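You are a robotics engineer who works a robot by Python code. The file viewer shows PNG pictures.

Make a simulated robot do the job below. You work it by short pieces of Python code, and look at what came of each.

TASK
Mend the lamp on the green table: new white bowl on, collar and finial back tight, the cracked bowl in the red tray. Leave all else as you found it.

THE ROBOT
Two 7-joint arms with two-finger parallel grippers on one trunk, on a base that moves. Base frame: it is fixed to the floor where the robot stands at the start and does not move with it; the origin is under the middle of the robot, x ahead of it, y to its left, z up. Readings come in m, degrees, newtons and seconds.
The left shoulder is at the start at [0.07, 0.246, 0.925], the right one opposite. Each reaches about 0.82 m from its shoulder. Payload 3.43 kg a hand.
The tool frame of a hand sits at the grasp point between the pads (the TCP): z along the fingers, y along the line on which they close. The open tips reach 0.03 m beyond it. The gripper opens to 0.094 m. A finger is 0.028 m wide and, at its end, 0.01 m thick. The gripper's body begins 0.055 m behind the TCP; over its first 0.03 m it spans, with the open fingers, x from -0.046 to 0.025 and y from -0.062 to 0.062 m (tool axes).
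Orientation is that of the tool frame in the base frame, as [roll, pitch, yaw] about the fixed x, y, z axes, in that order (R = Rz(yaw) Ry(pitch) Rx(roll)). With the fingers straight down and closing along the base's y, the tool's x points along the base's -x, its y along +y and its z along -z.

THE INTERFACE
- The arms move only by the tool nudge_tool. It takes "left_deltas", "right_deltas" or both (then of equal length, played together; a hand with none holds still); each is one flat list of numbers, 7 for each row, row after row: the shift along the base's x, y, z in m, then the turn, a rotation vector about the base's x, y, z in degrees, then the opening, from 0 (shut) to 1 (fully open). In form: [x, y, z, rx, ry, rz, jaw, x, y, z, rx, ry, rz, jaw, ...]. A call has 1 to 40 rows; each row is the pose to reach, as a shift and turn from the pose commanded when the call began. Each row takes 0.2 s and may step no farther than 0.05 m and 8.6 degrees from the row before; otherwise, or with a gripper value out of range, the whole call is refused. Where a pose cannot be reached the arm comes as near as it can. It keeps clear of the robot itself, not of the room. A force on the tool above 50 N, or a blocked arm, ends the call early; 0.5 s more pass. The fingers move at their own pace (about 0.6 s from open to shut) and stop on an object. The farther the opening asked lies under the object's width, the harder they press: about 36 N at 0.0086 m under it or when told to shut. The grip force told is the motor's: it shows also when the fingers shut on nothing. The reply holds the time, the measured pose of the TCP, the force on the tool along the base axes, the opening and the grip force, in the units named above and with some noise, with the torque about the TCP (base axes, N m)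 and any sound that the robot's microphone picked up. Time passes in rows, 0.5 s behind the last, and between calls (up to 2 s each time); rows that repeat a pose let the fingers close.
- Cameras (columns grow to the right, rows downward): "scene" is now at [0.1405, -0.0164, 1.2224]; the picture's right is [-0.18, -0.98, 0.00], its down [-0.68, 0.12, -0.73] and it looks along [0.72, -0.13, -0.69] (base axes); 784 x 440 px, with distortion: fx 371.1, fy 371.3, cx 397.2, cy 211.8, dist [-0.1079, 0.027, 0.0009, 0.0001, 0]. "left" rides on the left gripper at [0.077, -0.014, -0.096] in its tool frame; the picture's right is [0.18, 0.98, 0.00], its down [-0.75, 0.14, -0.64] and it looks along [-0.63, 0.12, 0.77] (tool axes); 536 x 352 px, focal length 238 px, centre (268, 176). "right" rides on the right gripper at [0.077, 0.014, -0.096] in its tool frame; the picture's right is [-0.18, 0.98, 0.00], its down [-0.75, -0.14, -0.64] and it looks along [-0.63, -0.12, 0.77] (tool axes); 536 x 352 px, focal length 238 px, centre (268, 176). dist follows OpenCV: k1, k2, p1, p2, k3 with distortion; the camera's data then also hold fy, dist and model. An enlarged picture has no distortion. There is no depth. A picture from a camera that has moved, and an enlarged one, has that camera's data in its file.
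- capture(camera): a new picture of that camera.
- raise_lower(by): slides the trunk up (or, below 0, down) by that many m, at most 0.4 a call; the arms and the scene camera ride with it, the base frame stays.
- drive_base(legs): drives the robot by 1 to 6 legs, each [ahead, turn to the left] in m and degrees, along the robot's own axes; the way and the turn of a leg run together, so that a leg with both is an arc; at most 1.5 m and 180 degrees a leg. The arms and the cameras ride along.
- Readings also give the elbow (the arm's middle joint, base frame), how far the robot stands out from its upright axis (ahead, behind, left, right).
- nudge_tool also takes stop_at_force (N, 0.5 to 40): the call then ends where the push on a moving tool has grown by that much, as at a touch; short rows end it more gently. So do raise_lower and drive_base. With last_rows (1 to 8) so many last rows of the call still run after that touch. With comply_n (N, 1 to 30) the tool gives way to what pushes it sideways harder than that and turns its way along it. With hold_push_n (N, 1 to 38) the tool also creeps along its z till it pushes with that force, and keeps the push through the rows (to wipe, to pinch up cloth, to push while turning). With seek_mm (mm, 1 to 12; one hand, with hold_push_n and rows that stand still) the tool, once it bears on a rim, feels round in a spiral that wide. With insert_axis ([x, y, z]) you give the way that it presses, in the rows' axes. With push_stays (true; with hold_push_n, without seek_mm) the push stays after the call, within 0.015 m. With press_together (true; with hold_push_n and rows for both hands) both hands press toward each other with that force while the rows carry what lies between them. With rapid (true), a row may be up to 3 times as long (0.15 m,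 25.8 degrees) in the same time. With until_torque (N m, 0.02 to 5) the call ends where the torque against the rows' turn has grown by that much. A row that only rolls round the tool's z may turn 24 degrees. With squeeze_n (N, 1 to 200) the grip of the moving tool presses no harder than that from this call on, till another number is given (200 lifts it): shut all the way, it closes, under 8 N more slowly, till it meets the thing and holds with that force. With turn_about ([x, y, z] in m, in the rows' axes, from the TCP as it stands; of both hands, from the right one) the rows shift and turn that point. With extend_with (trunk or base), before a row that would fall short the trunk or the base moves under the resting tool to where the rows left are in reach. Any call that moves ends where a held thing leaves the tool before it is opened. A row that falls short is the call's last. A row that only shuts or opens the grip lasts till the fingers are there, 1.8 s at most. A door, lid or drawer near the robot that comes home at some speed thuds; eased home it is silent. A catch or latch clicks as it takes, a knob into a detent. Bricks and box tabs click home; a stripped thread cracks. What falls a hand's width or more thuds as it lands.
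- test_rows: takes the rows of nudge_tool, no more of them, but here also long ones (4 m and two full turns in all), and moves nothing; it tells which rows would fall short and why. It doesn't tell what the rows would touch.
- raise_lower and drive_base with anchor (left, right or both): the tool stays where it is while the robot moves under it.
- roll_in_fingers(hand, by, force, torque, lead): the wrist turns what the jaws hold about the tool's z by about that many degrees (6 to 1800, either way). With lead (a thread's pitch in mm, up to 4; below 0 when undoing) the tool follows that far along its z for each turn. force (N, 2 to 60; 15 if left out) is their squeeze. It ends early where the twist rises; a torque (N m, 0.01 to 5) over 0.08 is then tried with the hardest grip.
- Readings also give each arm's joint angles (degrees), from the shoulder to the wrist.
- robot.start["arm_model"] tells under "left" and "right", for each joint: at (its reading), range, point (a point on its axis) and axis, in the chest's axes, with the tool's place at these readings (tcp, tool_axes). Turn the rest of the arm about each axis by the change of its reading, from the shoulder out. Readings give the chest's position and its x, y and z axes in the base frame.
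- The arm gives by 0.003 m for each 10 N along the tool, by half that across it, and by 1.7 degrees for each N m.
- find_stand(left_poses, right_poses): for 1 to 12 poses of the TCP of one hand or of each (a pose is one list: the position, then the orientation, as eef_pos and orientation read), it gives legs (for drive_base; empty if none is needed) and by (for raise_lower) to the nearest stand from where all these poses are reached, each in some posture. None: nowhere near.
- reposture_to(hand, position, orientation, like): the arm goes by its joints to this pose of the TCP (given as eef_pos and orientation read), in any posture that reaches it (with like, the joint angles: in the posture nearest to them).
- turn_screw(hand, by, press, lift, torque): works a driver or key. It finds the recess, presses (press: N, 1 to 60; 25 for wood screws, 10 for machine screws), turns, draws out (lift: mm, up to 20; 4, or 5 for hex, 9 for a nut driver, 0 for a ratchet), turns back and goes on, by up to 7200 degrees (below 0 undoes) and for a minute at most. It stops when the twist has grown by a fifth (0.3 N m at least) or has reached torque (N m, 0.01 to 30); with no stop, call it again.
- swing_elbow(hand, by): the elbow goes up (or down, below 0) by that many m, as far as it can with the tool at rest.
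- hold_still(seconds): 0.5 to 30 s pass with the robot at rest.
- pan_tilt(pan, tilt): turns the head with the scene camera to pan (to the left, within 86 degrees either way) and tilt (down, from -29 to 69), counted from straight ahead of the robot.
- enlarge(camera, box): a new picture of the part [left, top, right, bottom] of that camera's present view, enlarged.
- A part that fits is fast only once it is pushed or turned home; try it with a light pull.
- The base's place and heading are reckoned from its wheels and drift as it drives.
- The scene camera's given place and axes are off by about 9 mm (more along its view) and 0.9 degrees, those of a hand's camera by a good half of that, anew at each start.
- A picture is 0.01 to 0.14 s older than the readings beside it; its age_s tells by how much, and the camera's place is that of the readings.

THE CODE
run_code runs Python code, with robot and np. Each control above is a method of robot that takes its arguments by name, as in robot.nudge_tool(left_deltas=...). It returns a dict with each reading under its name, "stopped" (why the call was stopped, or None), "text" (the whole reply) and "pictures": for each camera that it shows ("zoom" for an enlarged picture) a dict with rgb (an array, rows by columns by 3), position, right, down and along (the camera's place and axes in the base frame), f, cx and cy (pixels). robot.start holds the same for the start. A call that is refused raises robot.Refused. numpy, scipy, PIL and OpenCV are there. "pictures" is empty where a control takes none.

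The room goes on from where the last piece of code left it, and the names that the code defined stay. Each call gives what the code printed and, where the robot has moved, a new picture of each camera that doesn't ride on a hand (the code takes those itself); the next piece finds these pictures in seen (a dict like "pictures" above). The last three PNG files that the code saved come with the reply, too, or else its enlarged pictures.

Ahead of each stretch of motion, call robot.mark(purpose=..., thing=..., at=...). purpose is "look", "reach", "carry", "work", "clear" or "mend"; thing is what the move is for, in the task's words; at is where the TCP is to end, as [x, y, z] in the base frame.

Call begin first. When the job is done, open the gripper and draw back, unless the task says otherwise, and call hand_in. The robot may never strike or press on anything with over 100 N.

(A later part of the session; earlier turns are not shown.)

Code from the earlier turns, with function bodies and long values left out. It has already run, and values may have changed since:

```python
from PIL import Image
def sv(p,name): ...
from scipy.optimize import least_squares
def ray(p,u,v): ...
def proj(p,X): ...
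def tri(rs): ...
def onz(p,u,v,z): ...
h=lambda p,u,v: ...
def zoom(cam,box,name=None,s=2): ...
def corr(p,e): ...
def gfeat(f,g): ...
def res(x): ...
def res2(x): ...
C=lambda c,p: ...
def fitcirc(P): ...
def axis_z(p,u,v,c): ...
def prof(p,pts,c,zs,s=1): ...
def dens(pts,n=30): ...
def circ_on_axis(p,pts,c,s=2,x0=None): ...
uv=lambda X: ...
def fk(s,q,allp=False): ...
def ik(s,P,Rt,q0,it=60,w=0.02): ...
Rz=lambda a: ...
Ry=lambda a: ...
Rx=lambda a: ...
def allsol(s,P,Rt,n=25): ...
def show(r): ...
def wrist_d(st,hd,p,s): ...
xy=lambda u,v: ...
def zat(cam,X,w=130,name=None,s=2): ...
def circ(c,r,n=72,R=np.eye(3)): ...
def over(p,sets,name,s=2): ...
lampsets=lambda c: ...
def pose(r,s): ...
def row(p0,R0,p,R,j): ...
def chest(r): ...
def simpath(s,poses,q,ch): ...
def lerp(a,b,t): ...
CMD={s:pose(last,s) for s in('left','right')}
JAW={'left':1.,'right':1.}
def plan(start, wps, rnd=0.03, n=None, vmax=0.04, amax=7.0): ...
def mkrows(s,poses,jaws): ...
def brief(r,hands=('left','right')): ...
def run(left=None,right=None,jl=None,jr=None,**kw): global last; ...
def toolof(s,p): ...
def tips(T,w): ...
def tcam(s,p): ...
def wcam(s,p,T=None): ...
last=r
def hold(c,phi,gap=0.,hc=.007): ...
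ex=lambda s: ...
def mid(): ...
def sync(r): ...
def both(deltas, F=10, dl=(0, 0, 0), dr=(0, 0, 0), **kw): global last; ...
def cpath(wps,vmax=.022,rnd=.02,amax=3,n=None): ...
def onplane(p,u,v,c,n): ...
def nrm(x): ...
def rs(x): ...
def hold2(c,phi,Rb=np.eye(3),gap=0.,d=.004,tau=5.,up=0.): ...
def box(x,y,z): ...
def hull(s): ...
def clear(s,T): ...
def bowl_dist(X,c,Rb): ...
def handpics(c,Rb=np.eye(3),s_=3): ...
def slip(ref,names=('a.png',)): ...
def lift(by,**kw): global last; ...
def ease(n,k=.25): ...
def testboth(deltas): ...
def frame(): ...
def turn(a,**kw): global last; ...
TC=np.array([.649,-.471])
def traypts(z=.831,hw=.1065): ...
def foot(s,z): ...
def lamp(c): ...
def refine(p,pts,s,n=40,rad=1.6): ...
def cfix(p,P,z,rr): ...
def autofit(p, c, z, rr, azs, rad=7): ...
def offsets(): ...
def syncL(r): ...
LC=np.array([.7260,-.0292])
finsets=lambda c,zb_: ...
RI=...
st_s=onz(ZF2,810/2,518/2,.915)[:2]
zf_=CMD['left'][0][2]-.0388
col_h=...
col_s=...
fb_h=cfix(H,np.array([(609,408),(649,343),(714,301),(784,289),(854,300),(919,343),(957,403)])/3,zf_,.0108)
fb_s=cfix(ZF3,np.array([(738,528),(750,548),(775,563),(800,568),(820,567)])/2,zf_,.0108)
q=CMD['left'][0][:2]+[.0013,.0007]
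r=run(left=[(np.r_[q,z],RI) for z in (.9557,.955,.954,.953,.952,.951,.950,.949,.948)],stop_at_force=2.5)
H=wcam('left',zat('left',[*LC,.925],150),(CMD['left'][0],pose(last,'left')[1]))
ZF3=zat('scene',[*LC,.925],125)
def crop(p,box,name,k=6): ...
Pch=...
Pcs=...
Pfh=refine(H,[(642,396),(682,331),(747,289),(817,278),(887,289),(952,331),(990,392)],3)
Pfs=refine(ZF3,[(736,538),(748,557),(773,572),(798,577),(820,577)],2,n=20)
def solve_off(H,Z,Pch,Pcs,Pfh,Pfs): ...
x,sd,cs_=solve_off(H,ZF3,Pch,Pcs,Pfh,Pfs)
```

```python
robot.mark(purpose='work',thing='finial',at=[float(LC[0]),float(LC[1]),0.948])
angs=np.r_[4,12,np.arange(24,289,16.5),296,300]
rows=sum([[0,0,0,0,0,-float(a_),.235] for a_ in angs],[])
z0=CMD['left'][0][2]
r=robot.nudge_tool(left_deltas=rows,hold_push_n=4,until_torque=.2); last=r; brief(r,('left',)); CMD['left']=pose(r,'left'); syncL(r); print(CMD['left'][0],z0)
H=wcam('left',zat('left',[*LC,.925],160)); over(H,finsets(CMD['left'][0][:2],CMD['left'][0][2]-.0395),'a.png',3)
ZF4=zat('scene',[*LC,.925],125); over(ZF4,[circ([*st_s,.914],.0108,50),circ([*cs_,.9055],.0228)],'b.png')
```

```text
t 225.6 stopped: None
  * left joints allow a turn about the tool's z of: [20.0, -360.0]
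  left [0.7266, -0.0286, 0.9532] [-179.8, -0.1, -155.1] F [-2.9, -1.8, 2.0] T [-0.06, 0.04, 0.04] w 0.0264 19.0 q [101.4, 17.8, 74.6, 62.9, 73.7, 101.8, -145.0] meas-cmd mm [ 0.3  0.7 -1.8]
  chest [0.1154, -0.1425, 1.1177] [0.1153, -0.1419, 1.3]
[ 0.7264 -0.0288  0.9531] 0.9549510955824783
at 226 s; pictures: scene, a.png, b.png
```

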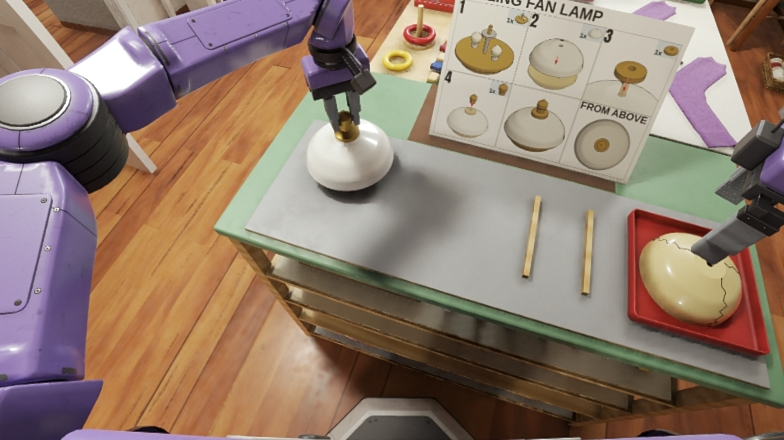

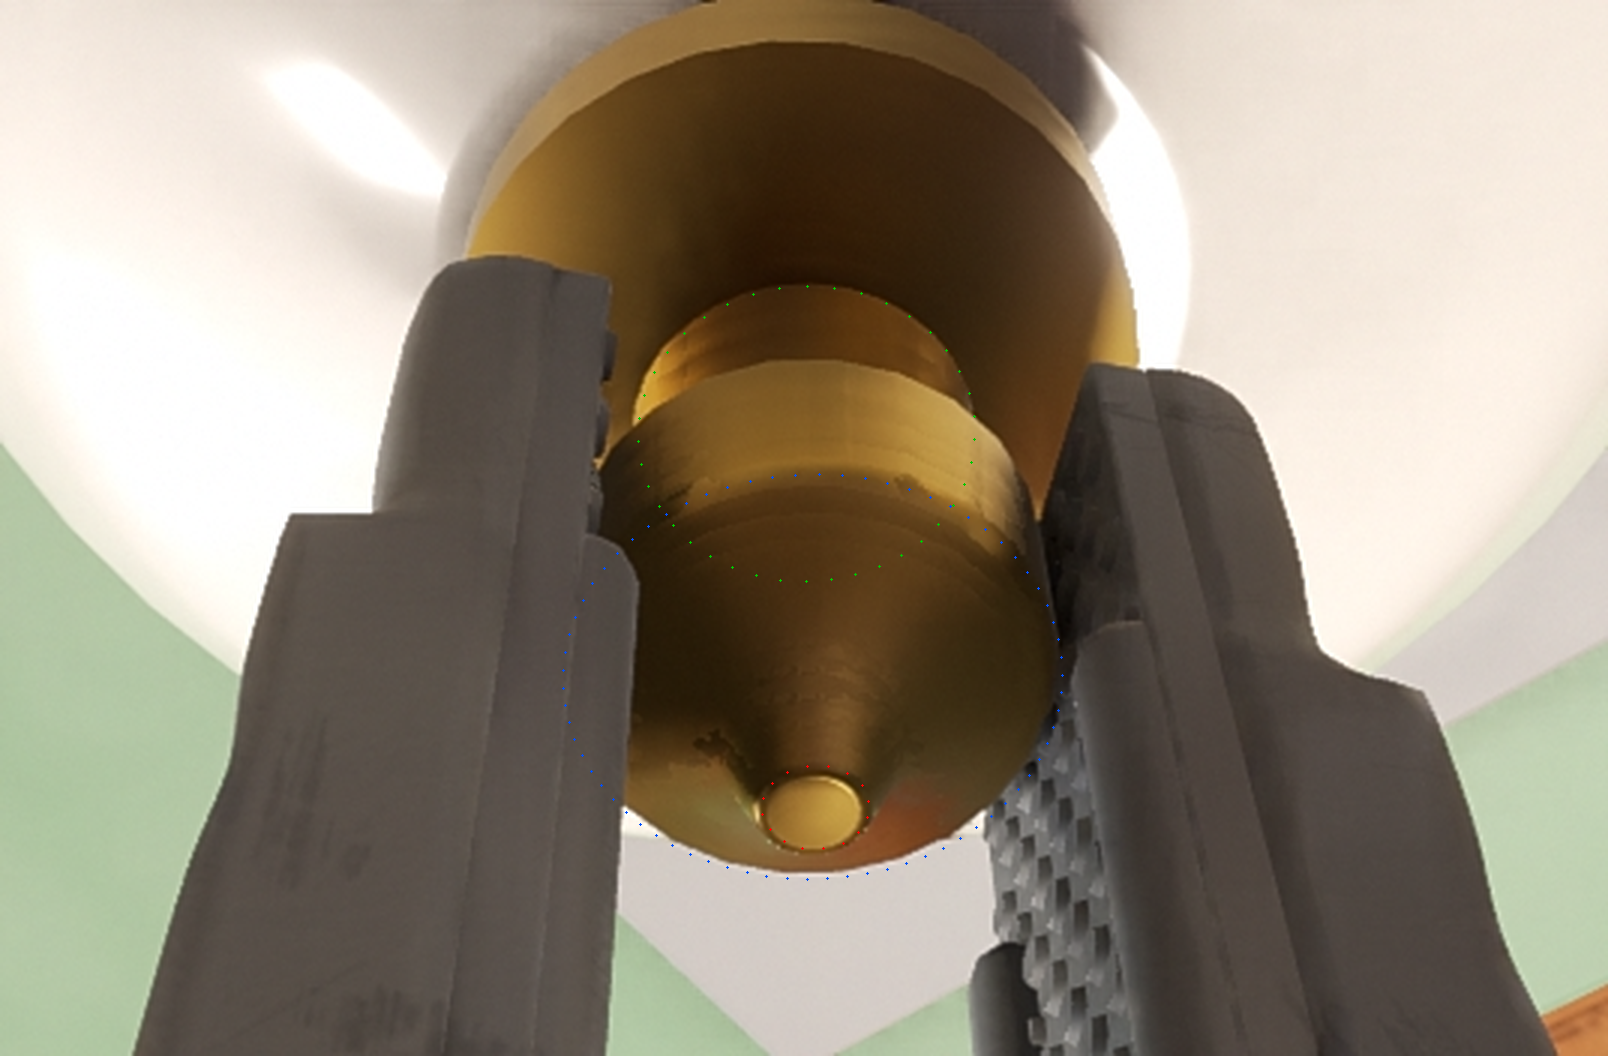

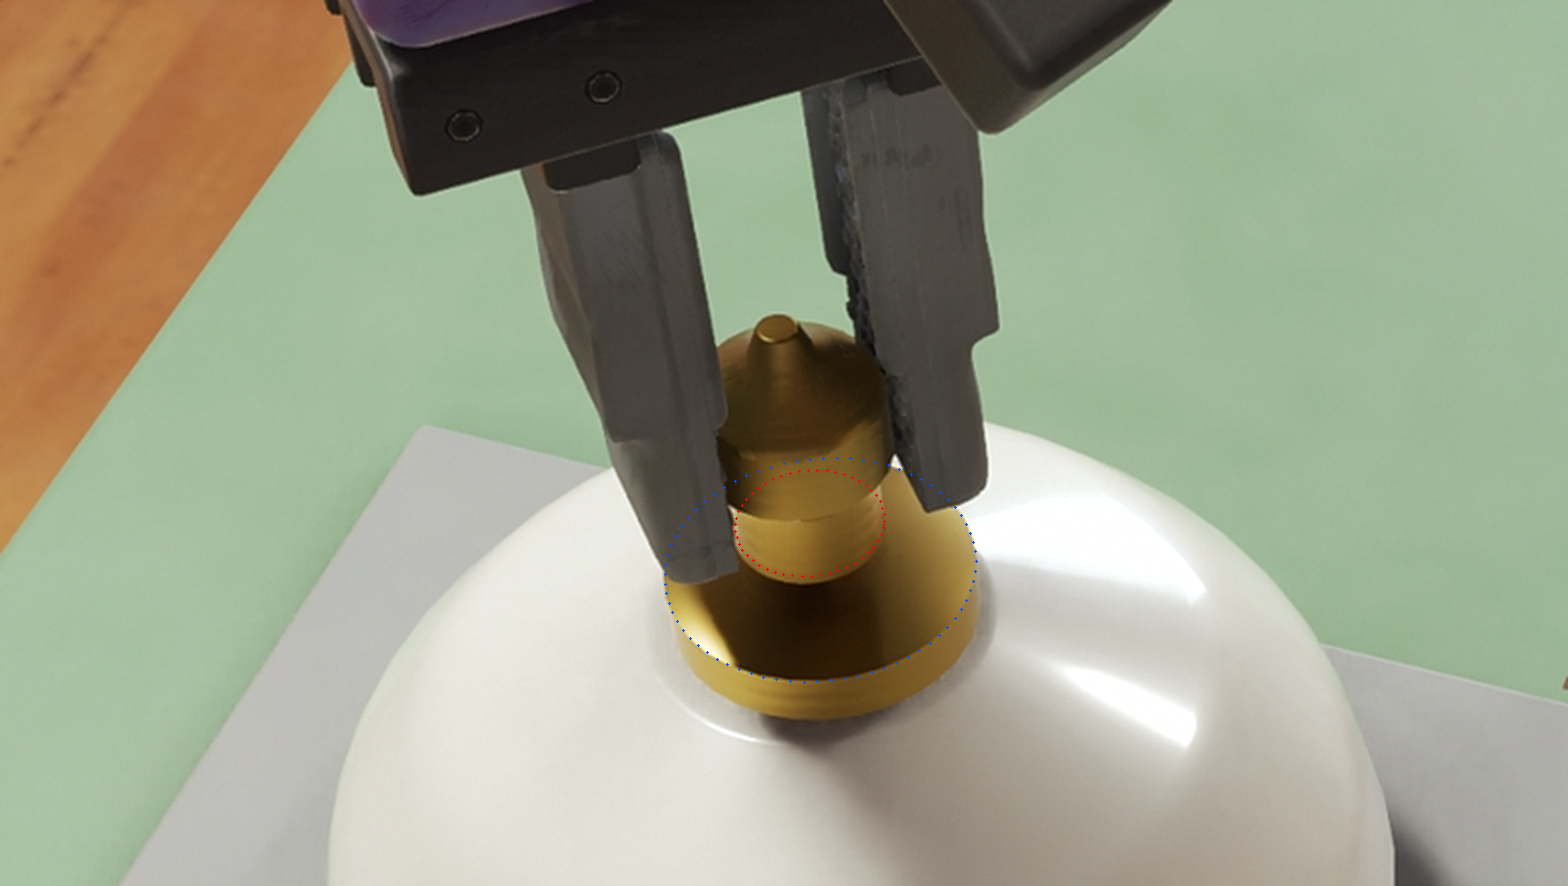

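```python
p0,R0=CMD['left']
r=run(left=[(p0+[-.0005,-.0003,z],R0) for z in (.001,.002,.0027,.0027,.0027)])
ZF5=zat('scene',[*LC,.925],125); over(ZF5,[circ([*st_s,.914],.0108,50),circ([*cs_,.9055],.0228)],'b.png')
```

```text
t 226.7 stopped: None
  * left joints allow a turn about the tool's z of: [20.0, -360.0]
  left [0.7267, -0.0287, 0.9532] [-179.9, -0.2, -155.0] F [-2.7, -0.7, -1.8] T [-0.01, 0.0, 0.01] w 0.0264 19.4 q [101.4, 17.7, 74.6, 62.9, 73.7, 101.9, -145.0] meas-cmd mm [ 0.8  0.4 -2.6]
  chest [0.1158, -0.1421, 1.1177] [0.1153, -0.1419, 1.3]
at 227 s; pictures: scene, b.png
```

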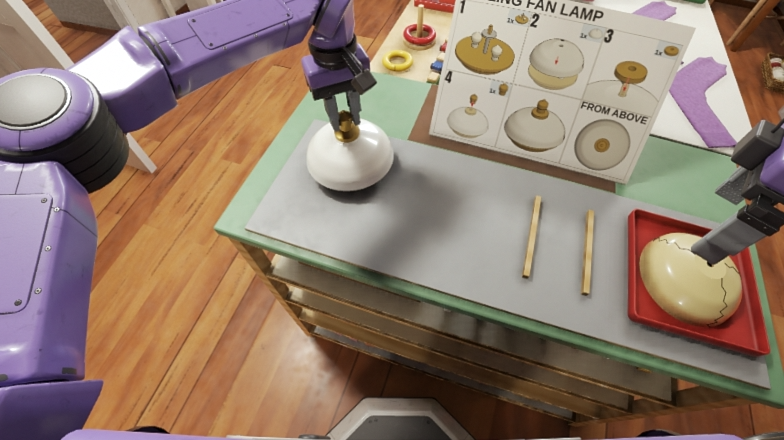

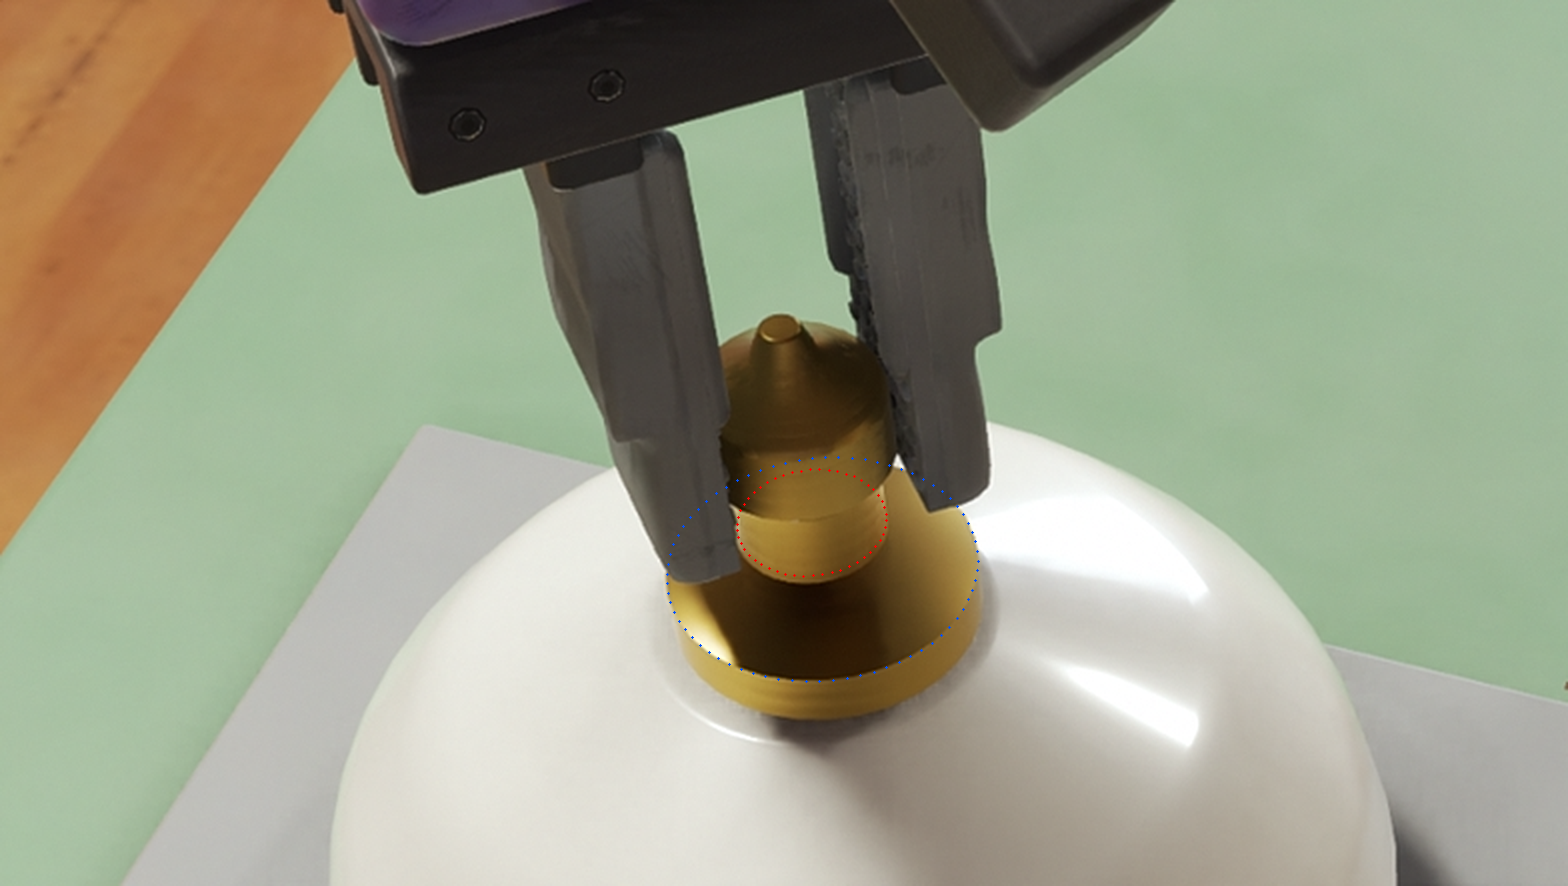

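```python
r=robot.roll_in_fingers(hand='left',by=1500,force=20,lead=1.5,torque=.2); last=r; brief(r,('left',)); CMD['left']=pose(r,'left'); syncL(r); print(CMD['left'][0])
H=wcam('left',zat('left',[*LC,.925],180)); over(H,lampsets(LC),'a.png',3)
ZF6=zat('scene',[*LC,.92],125); over(ZF6,[circ([*st_s,.9084],.0108,50),circ([*cs_,.9055],.0228),circ([*st_s,.946],.0028,16)],'b.png')
```

```text
t 287.0 stopped: the twist at the wrist rose to the torque asked for
  * fingers rolled: 1150.0
  * strokes: 10
  * stopped: the twist at the wrist rose to the torque asked for
  left [0.7268, -0.0302, 0.9458] [179.9, -0.1, 6.9] F [-0.3, -0.1, 0.1] T [0.02, -0.02, 0.03] w 0.0413 0.1 q [103.6, 16.8, 69.4, 63.1, 79.4, 97.8, 18.2] meas-cmd mm [  0.9  -1.1 -10. ]
  chest [0.1158, -0.1425, 1.118] [0.1153, -0.1419, 1.3]
[ 0.7271 -0.0287  0.9455]
at 287 s; pictures: scene, a.png, b.png
```

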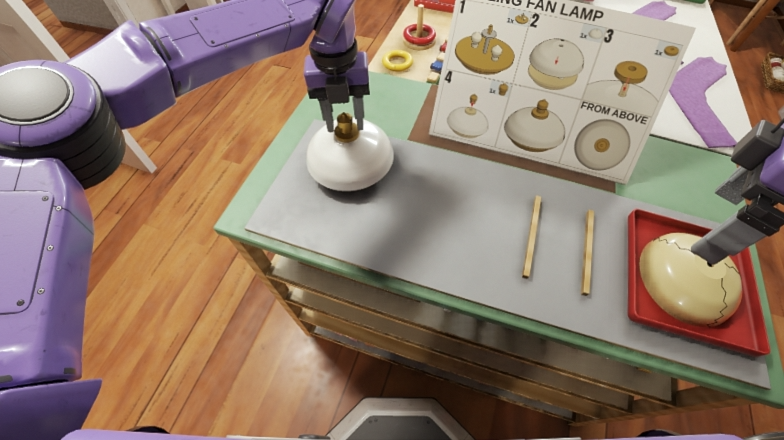

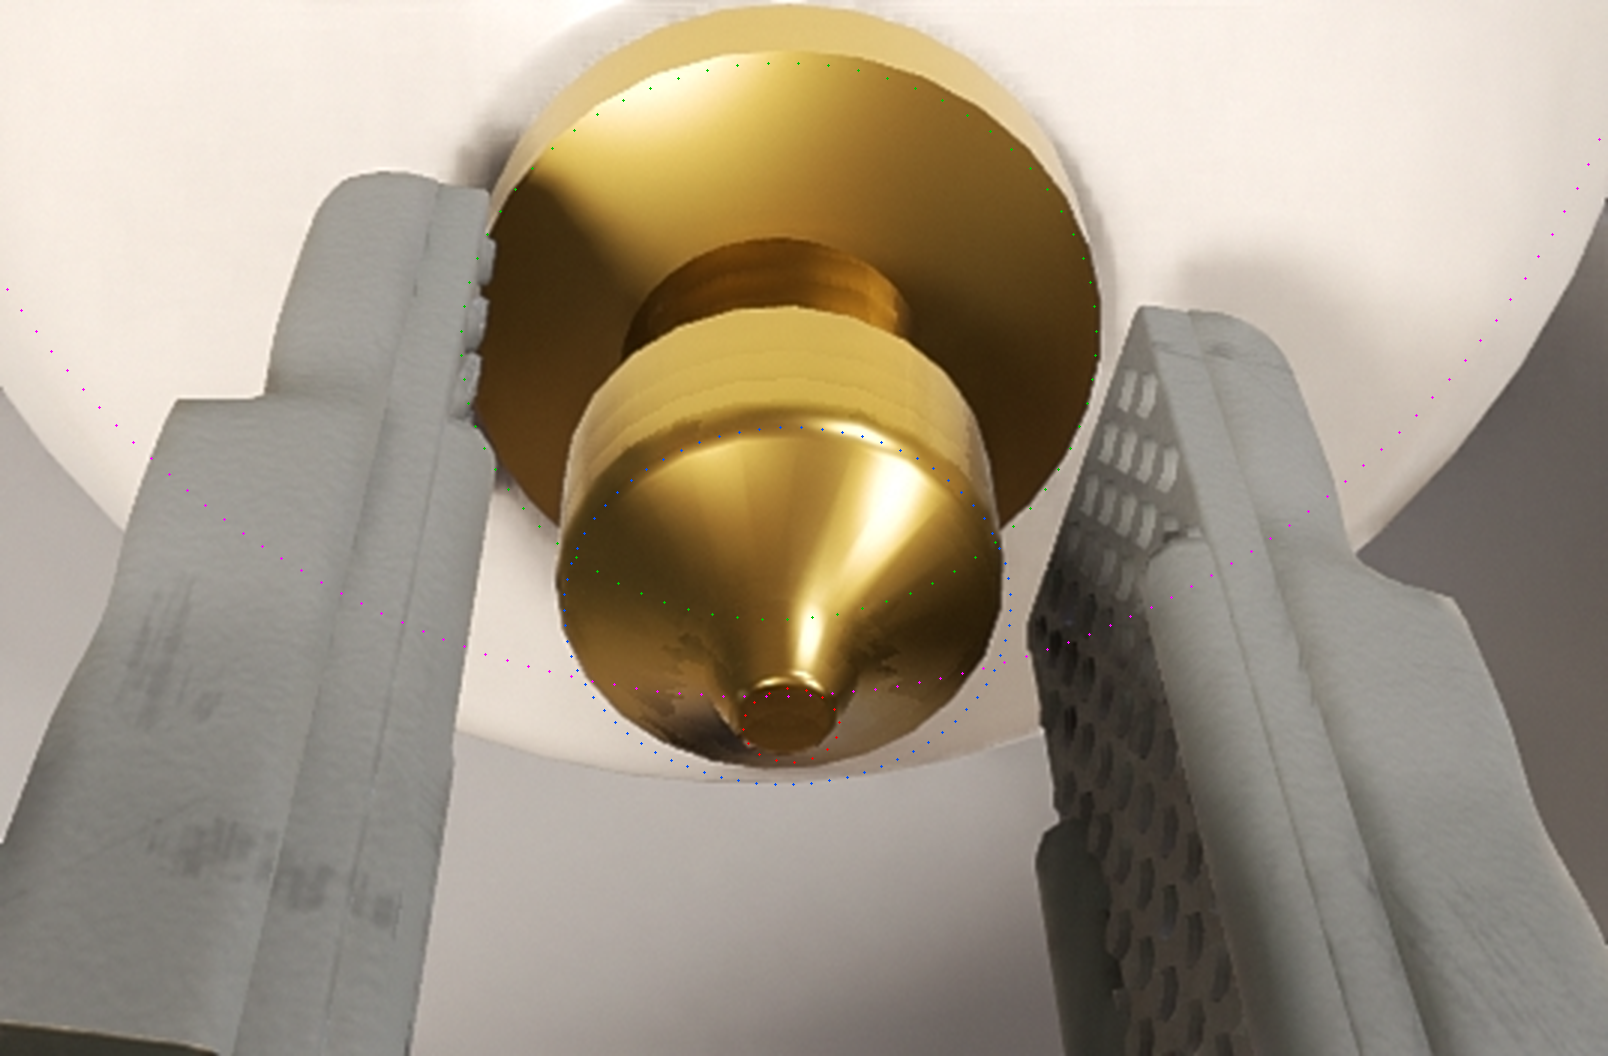

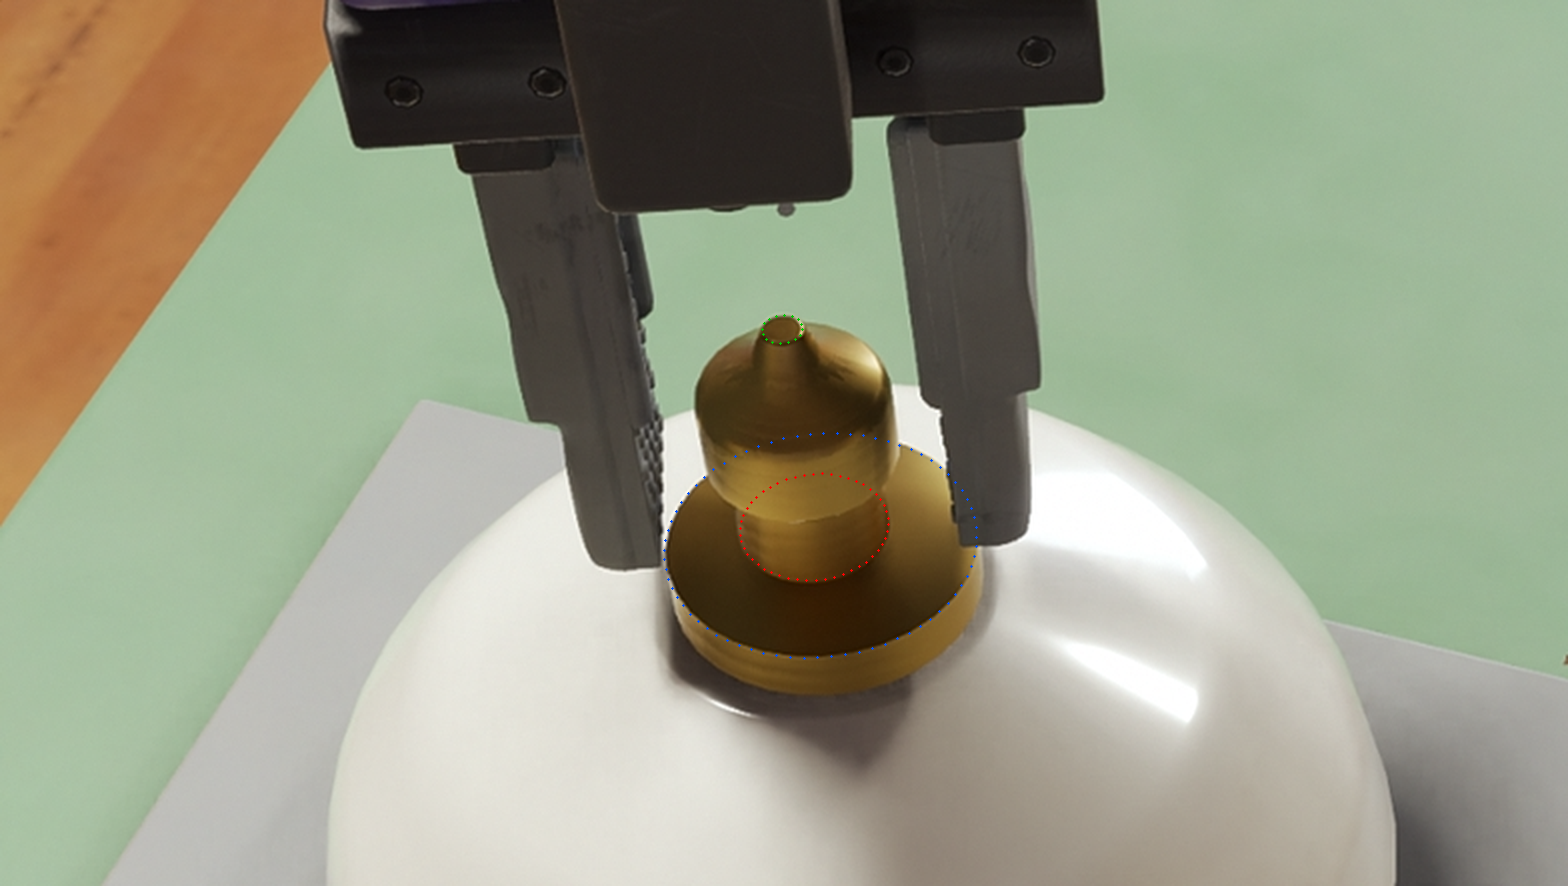

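```python
rows=[0,0,0,0,0,0,.33, 0,0,0,0,0,0,.19]
r=robot.nudge_tool(left_deltas=rows); brief(r,('left',))
rows=sum([[0,0,0,0,0,-float(a_),.19] for a_ in np.arange(1.5,30.1,1.5)],[])
r=robot.nudge_tool(left_deltas=rows,until_torque=.27); last=r; brief(r,('left',)); CMD['left']=pose(r,'left'); JAW['left']=.19
```

```text
t 288.0 stopped: None
  * left joints allow a turn about the tool's z of: [190.0, -150.0]
  left [0.7269, -0.0301, 0.9457] [179.9, -0.1, 7.0] F [-0.3, 0.8, 0.7] T [-0.02, 0.01, 0.06] w 0.0261 29.1 q [103.5, 16.7, 69.4, 62.9, 79.4, 97.9, 18.2] meas-cmd mm [-0.2 -1.4  0.2]
  chest [0.1157, -0.1423, 1.118] [0.1153, -0.1419, 1.3]
t 290.6 stopped: stopped in row 5 (left hand): the torque grew by the amount asked; the commanded pose is now the measured one
  * left joints allow a turn about the tool's z of: [180.0, -160.0]
  * stopped in row 5 (left hand): the torque grew by the amount asked; the commanded pose is now the measured one
  left [0.7272, -0.0298, 0.9465] [-179.8, 0.2, 0.8] F [0.1, 0.0, 0.0] T [0.1, -0.04, -0.03] w 0.0261 28.9 q [103.6, 16.4, 69.1, 62.4, 79.7, 98.1, 11.7] meas-cmd mm [ 0.1 -1.1  1. ]
  chest [0.1157, -0.1423, 1.118] [0.1153, -0.1419, 1.3]
at 291 s; pictures: scene
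```

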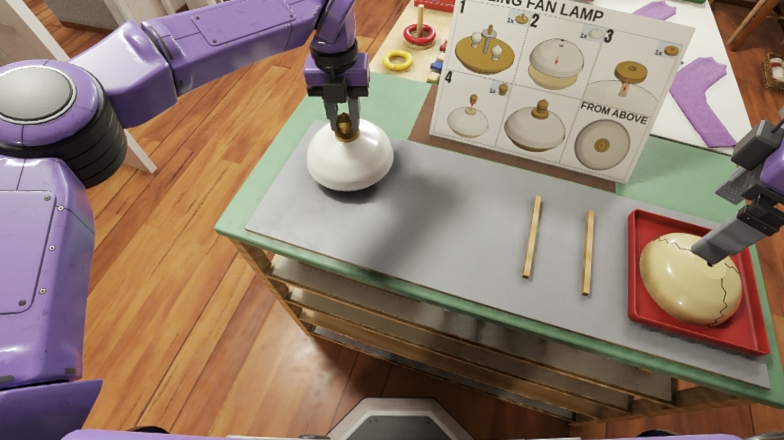

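```python
p0,R0=CMD['left']
robot.mark(purpose='clear',thing='finial',at=[0.53,0.20,1.07])
pL=[(p0,R0)]*2+plan((p0,R0),[(p0+[0,0,.075],R0),(np.array([.53,.20,1.07]),R0)],vmax=.035,rnd=.025)
jl=np.r_[.35,.5,np.minimum(1,np.linspace(.6,1.6,len(pL)-2))]
t=robot.test_rows(left_deltas=mkrows('left',pL,jl))['text']; print(t)
if 'every row' in t:
    r=run(left=pL,jl=jl)
    Z=zat('scene',[*LC,.875],170); over(Z,[circ([*st_s,.946],.0028,16),circ([*cs_,.9055],.0228),circ([.7228,-.0286,.8372],.085,200)],'a.png')
    Z=zat('scene',[*xy(*TC),.84],230,'b.png')
```

```text
every row is in reach
t 294.7 stopped: None
  * left joints allow a turn about the tool's z of: [170.0, -180.0]
  left [0.53, 0.1992, 1.0659] [-180.0, -0.1, 0.9] F [0.5, 0.0, -0.3] T [-0.01, 0.01, -0.04] w 0.094 0.1 q [141.9, 73.4, 56.4, 114.8, 66.2, 123.6, -4.6] meas-cmd mm [-0.  -0.8 -4.1]
  chest [0.1157, -0.1422, 1.118] [0.1153, -0.1419, 1.3]
at 295 s; pictures: scene, a.png, b.png
```

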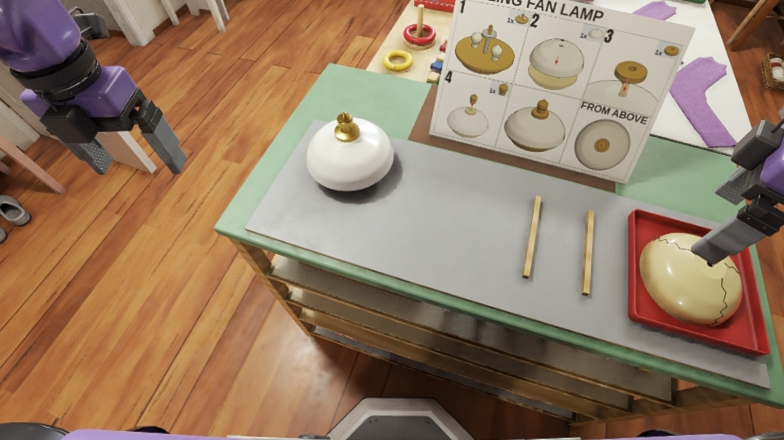

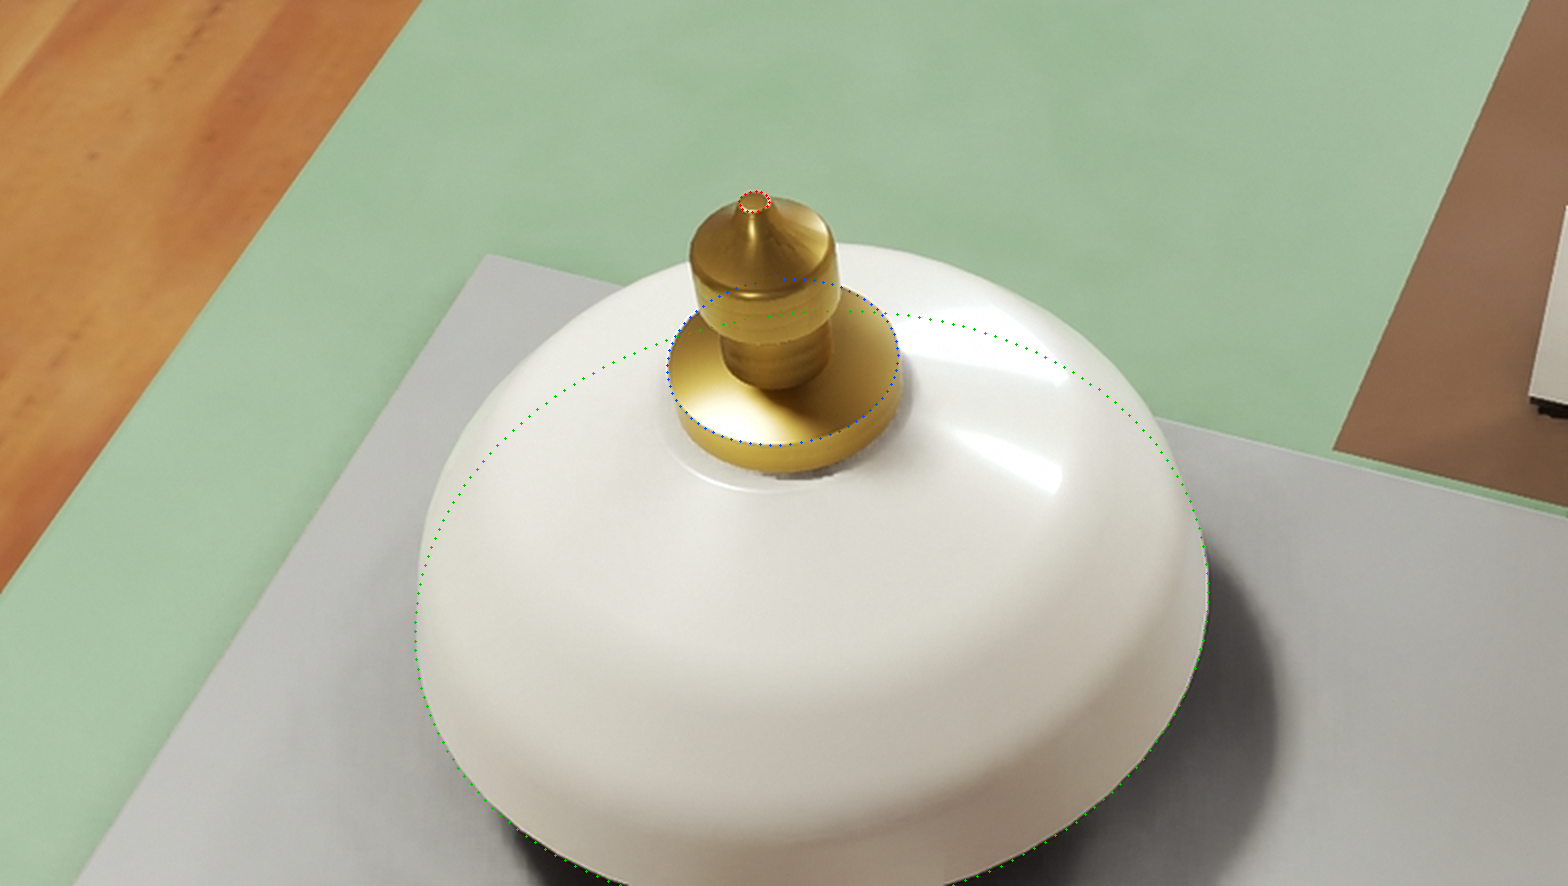

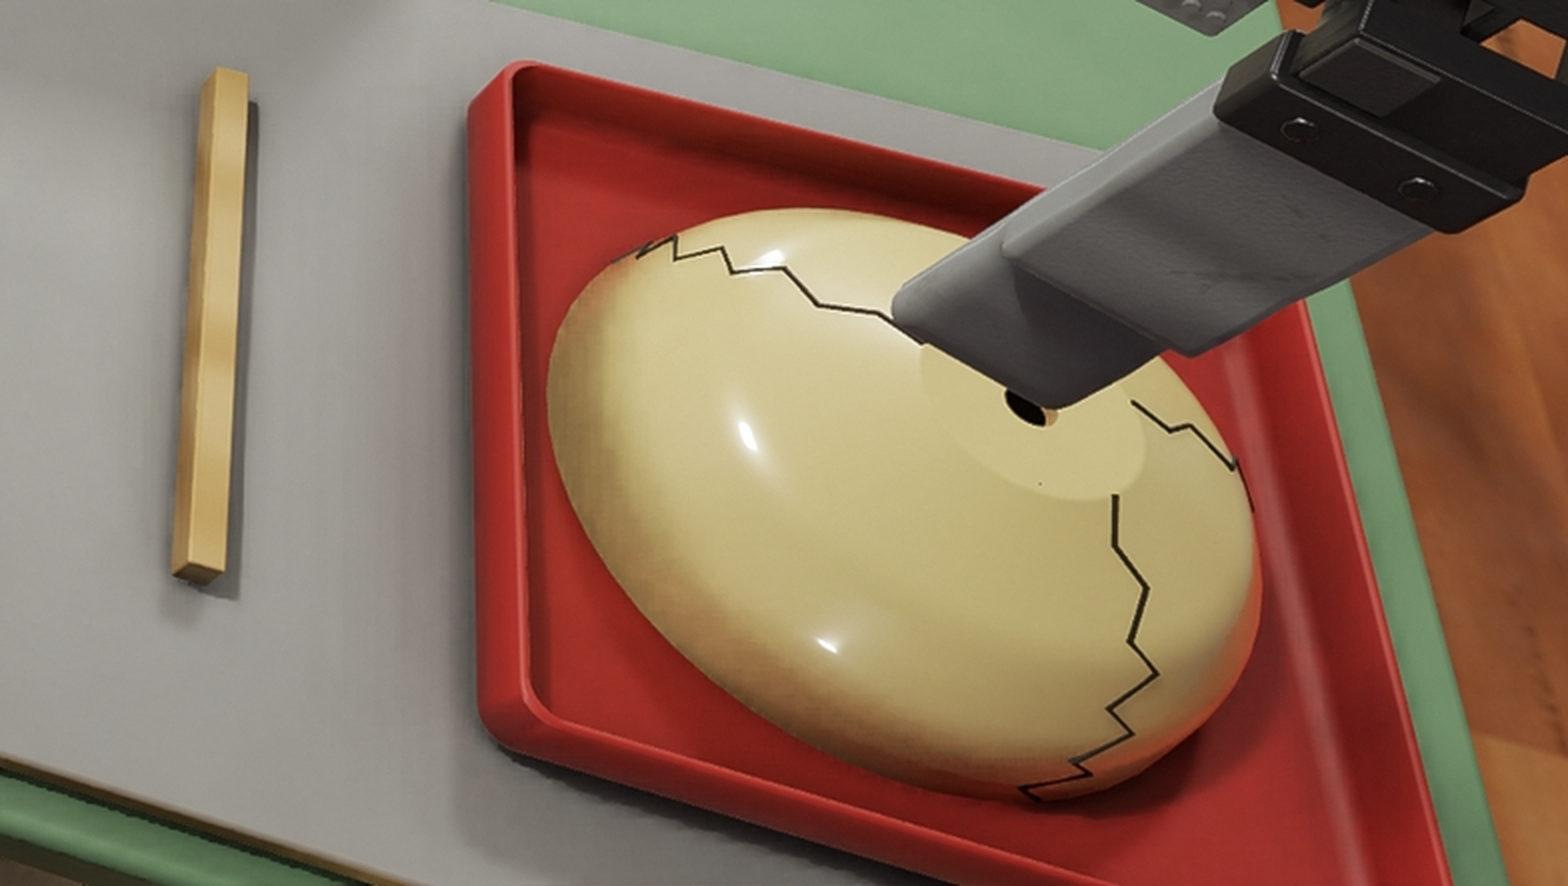

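Request:
hand_in()

```text
Handed in.
```

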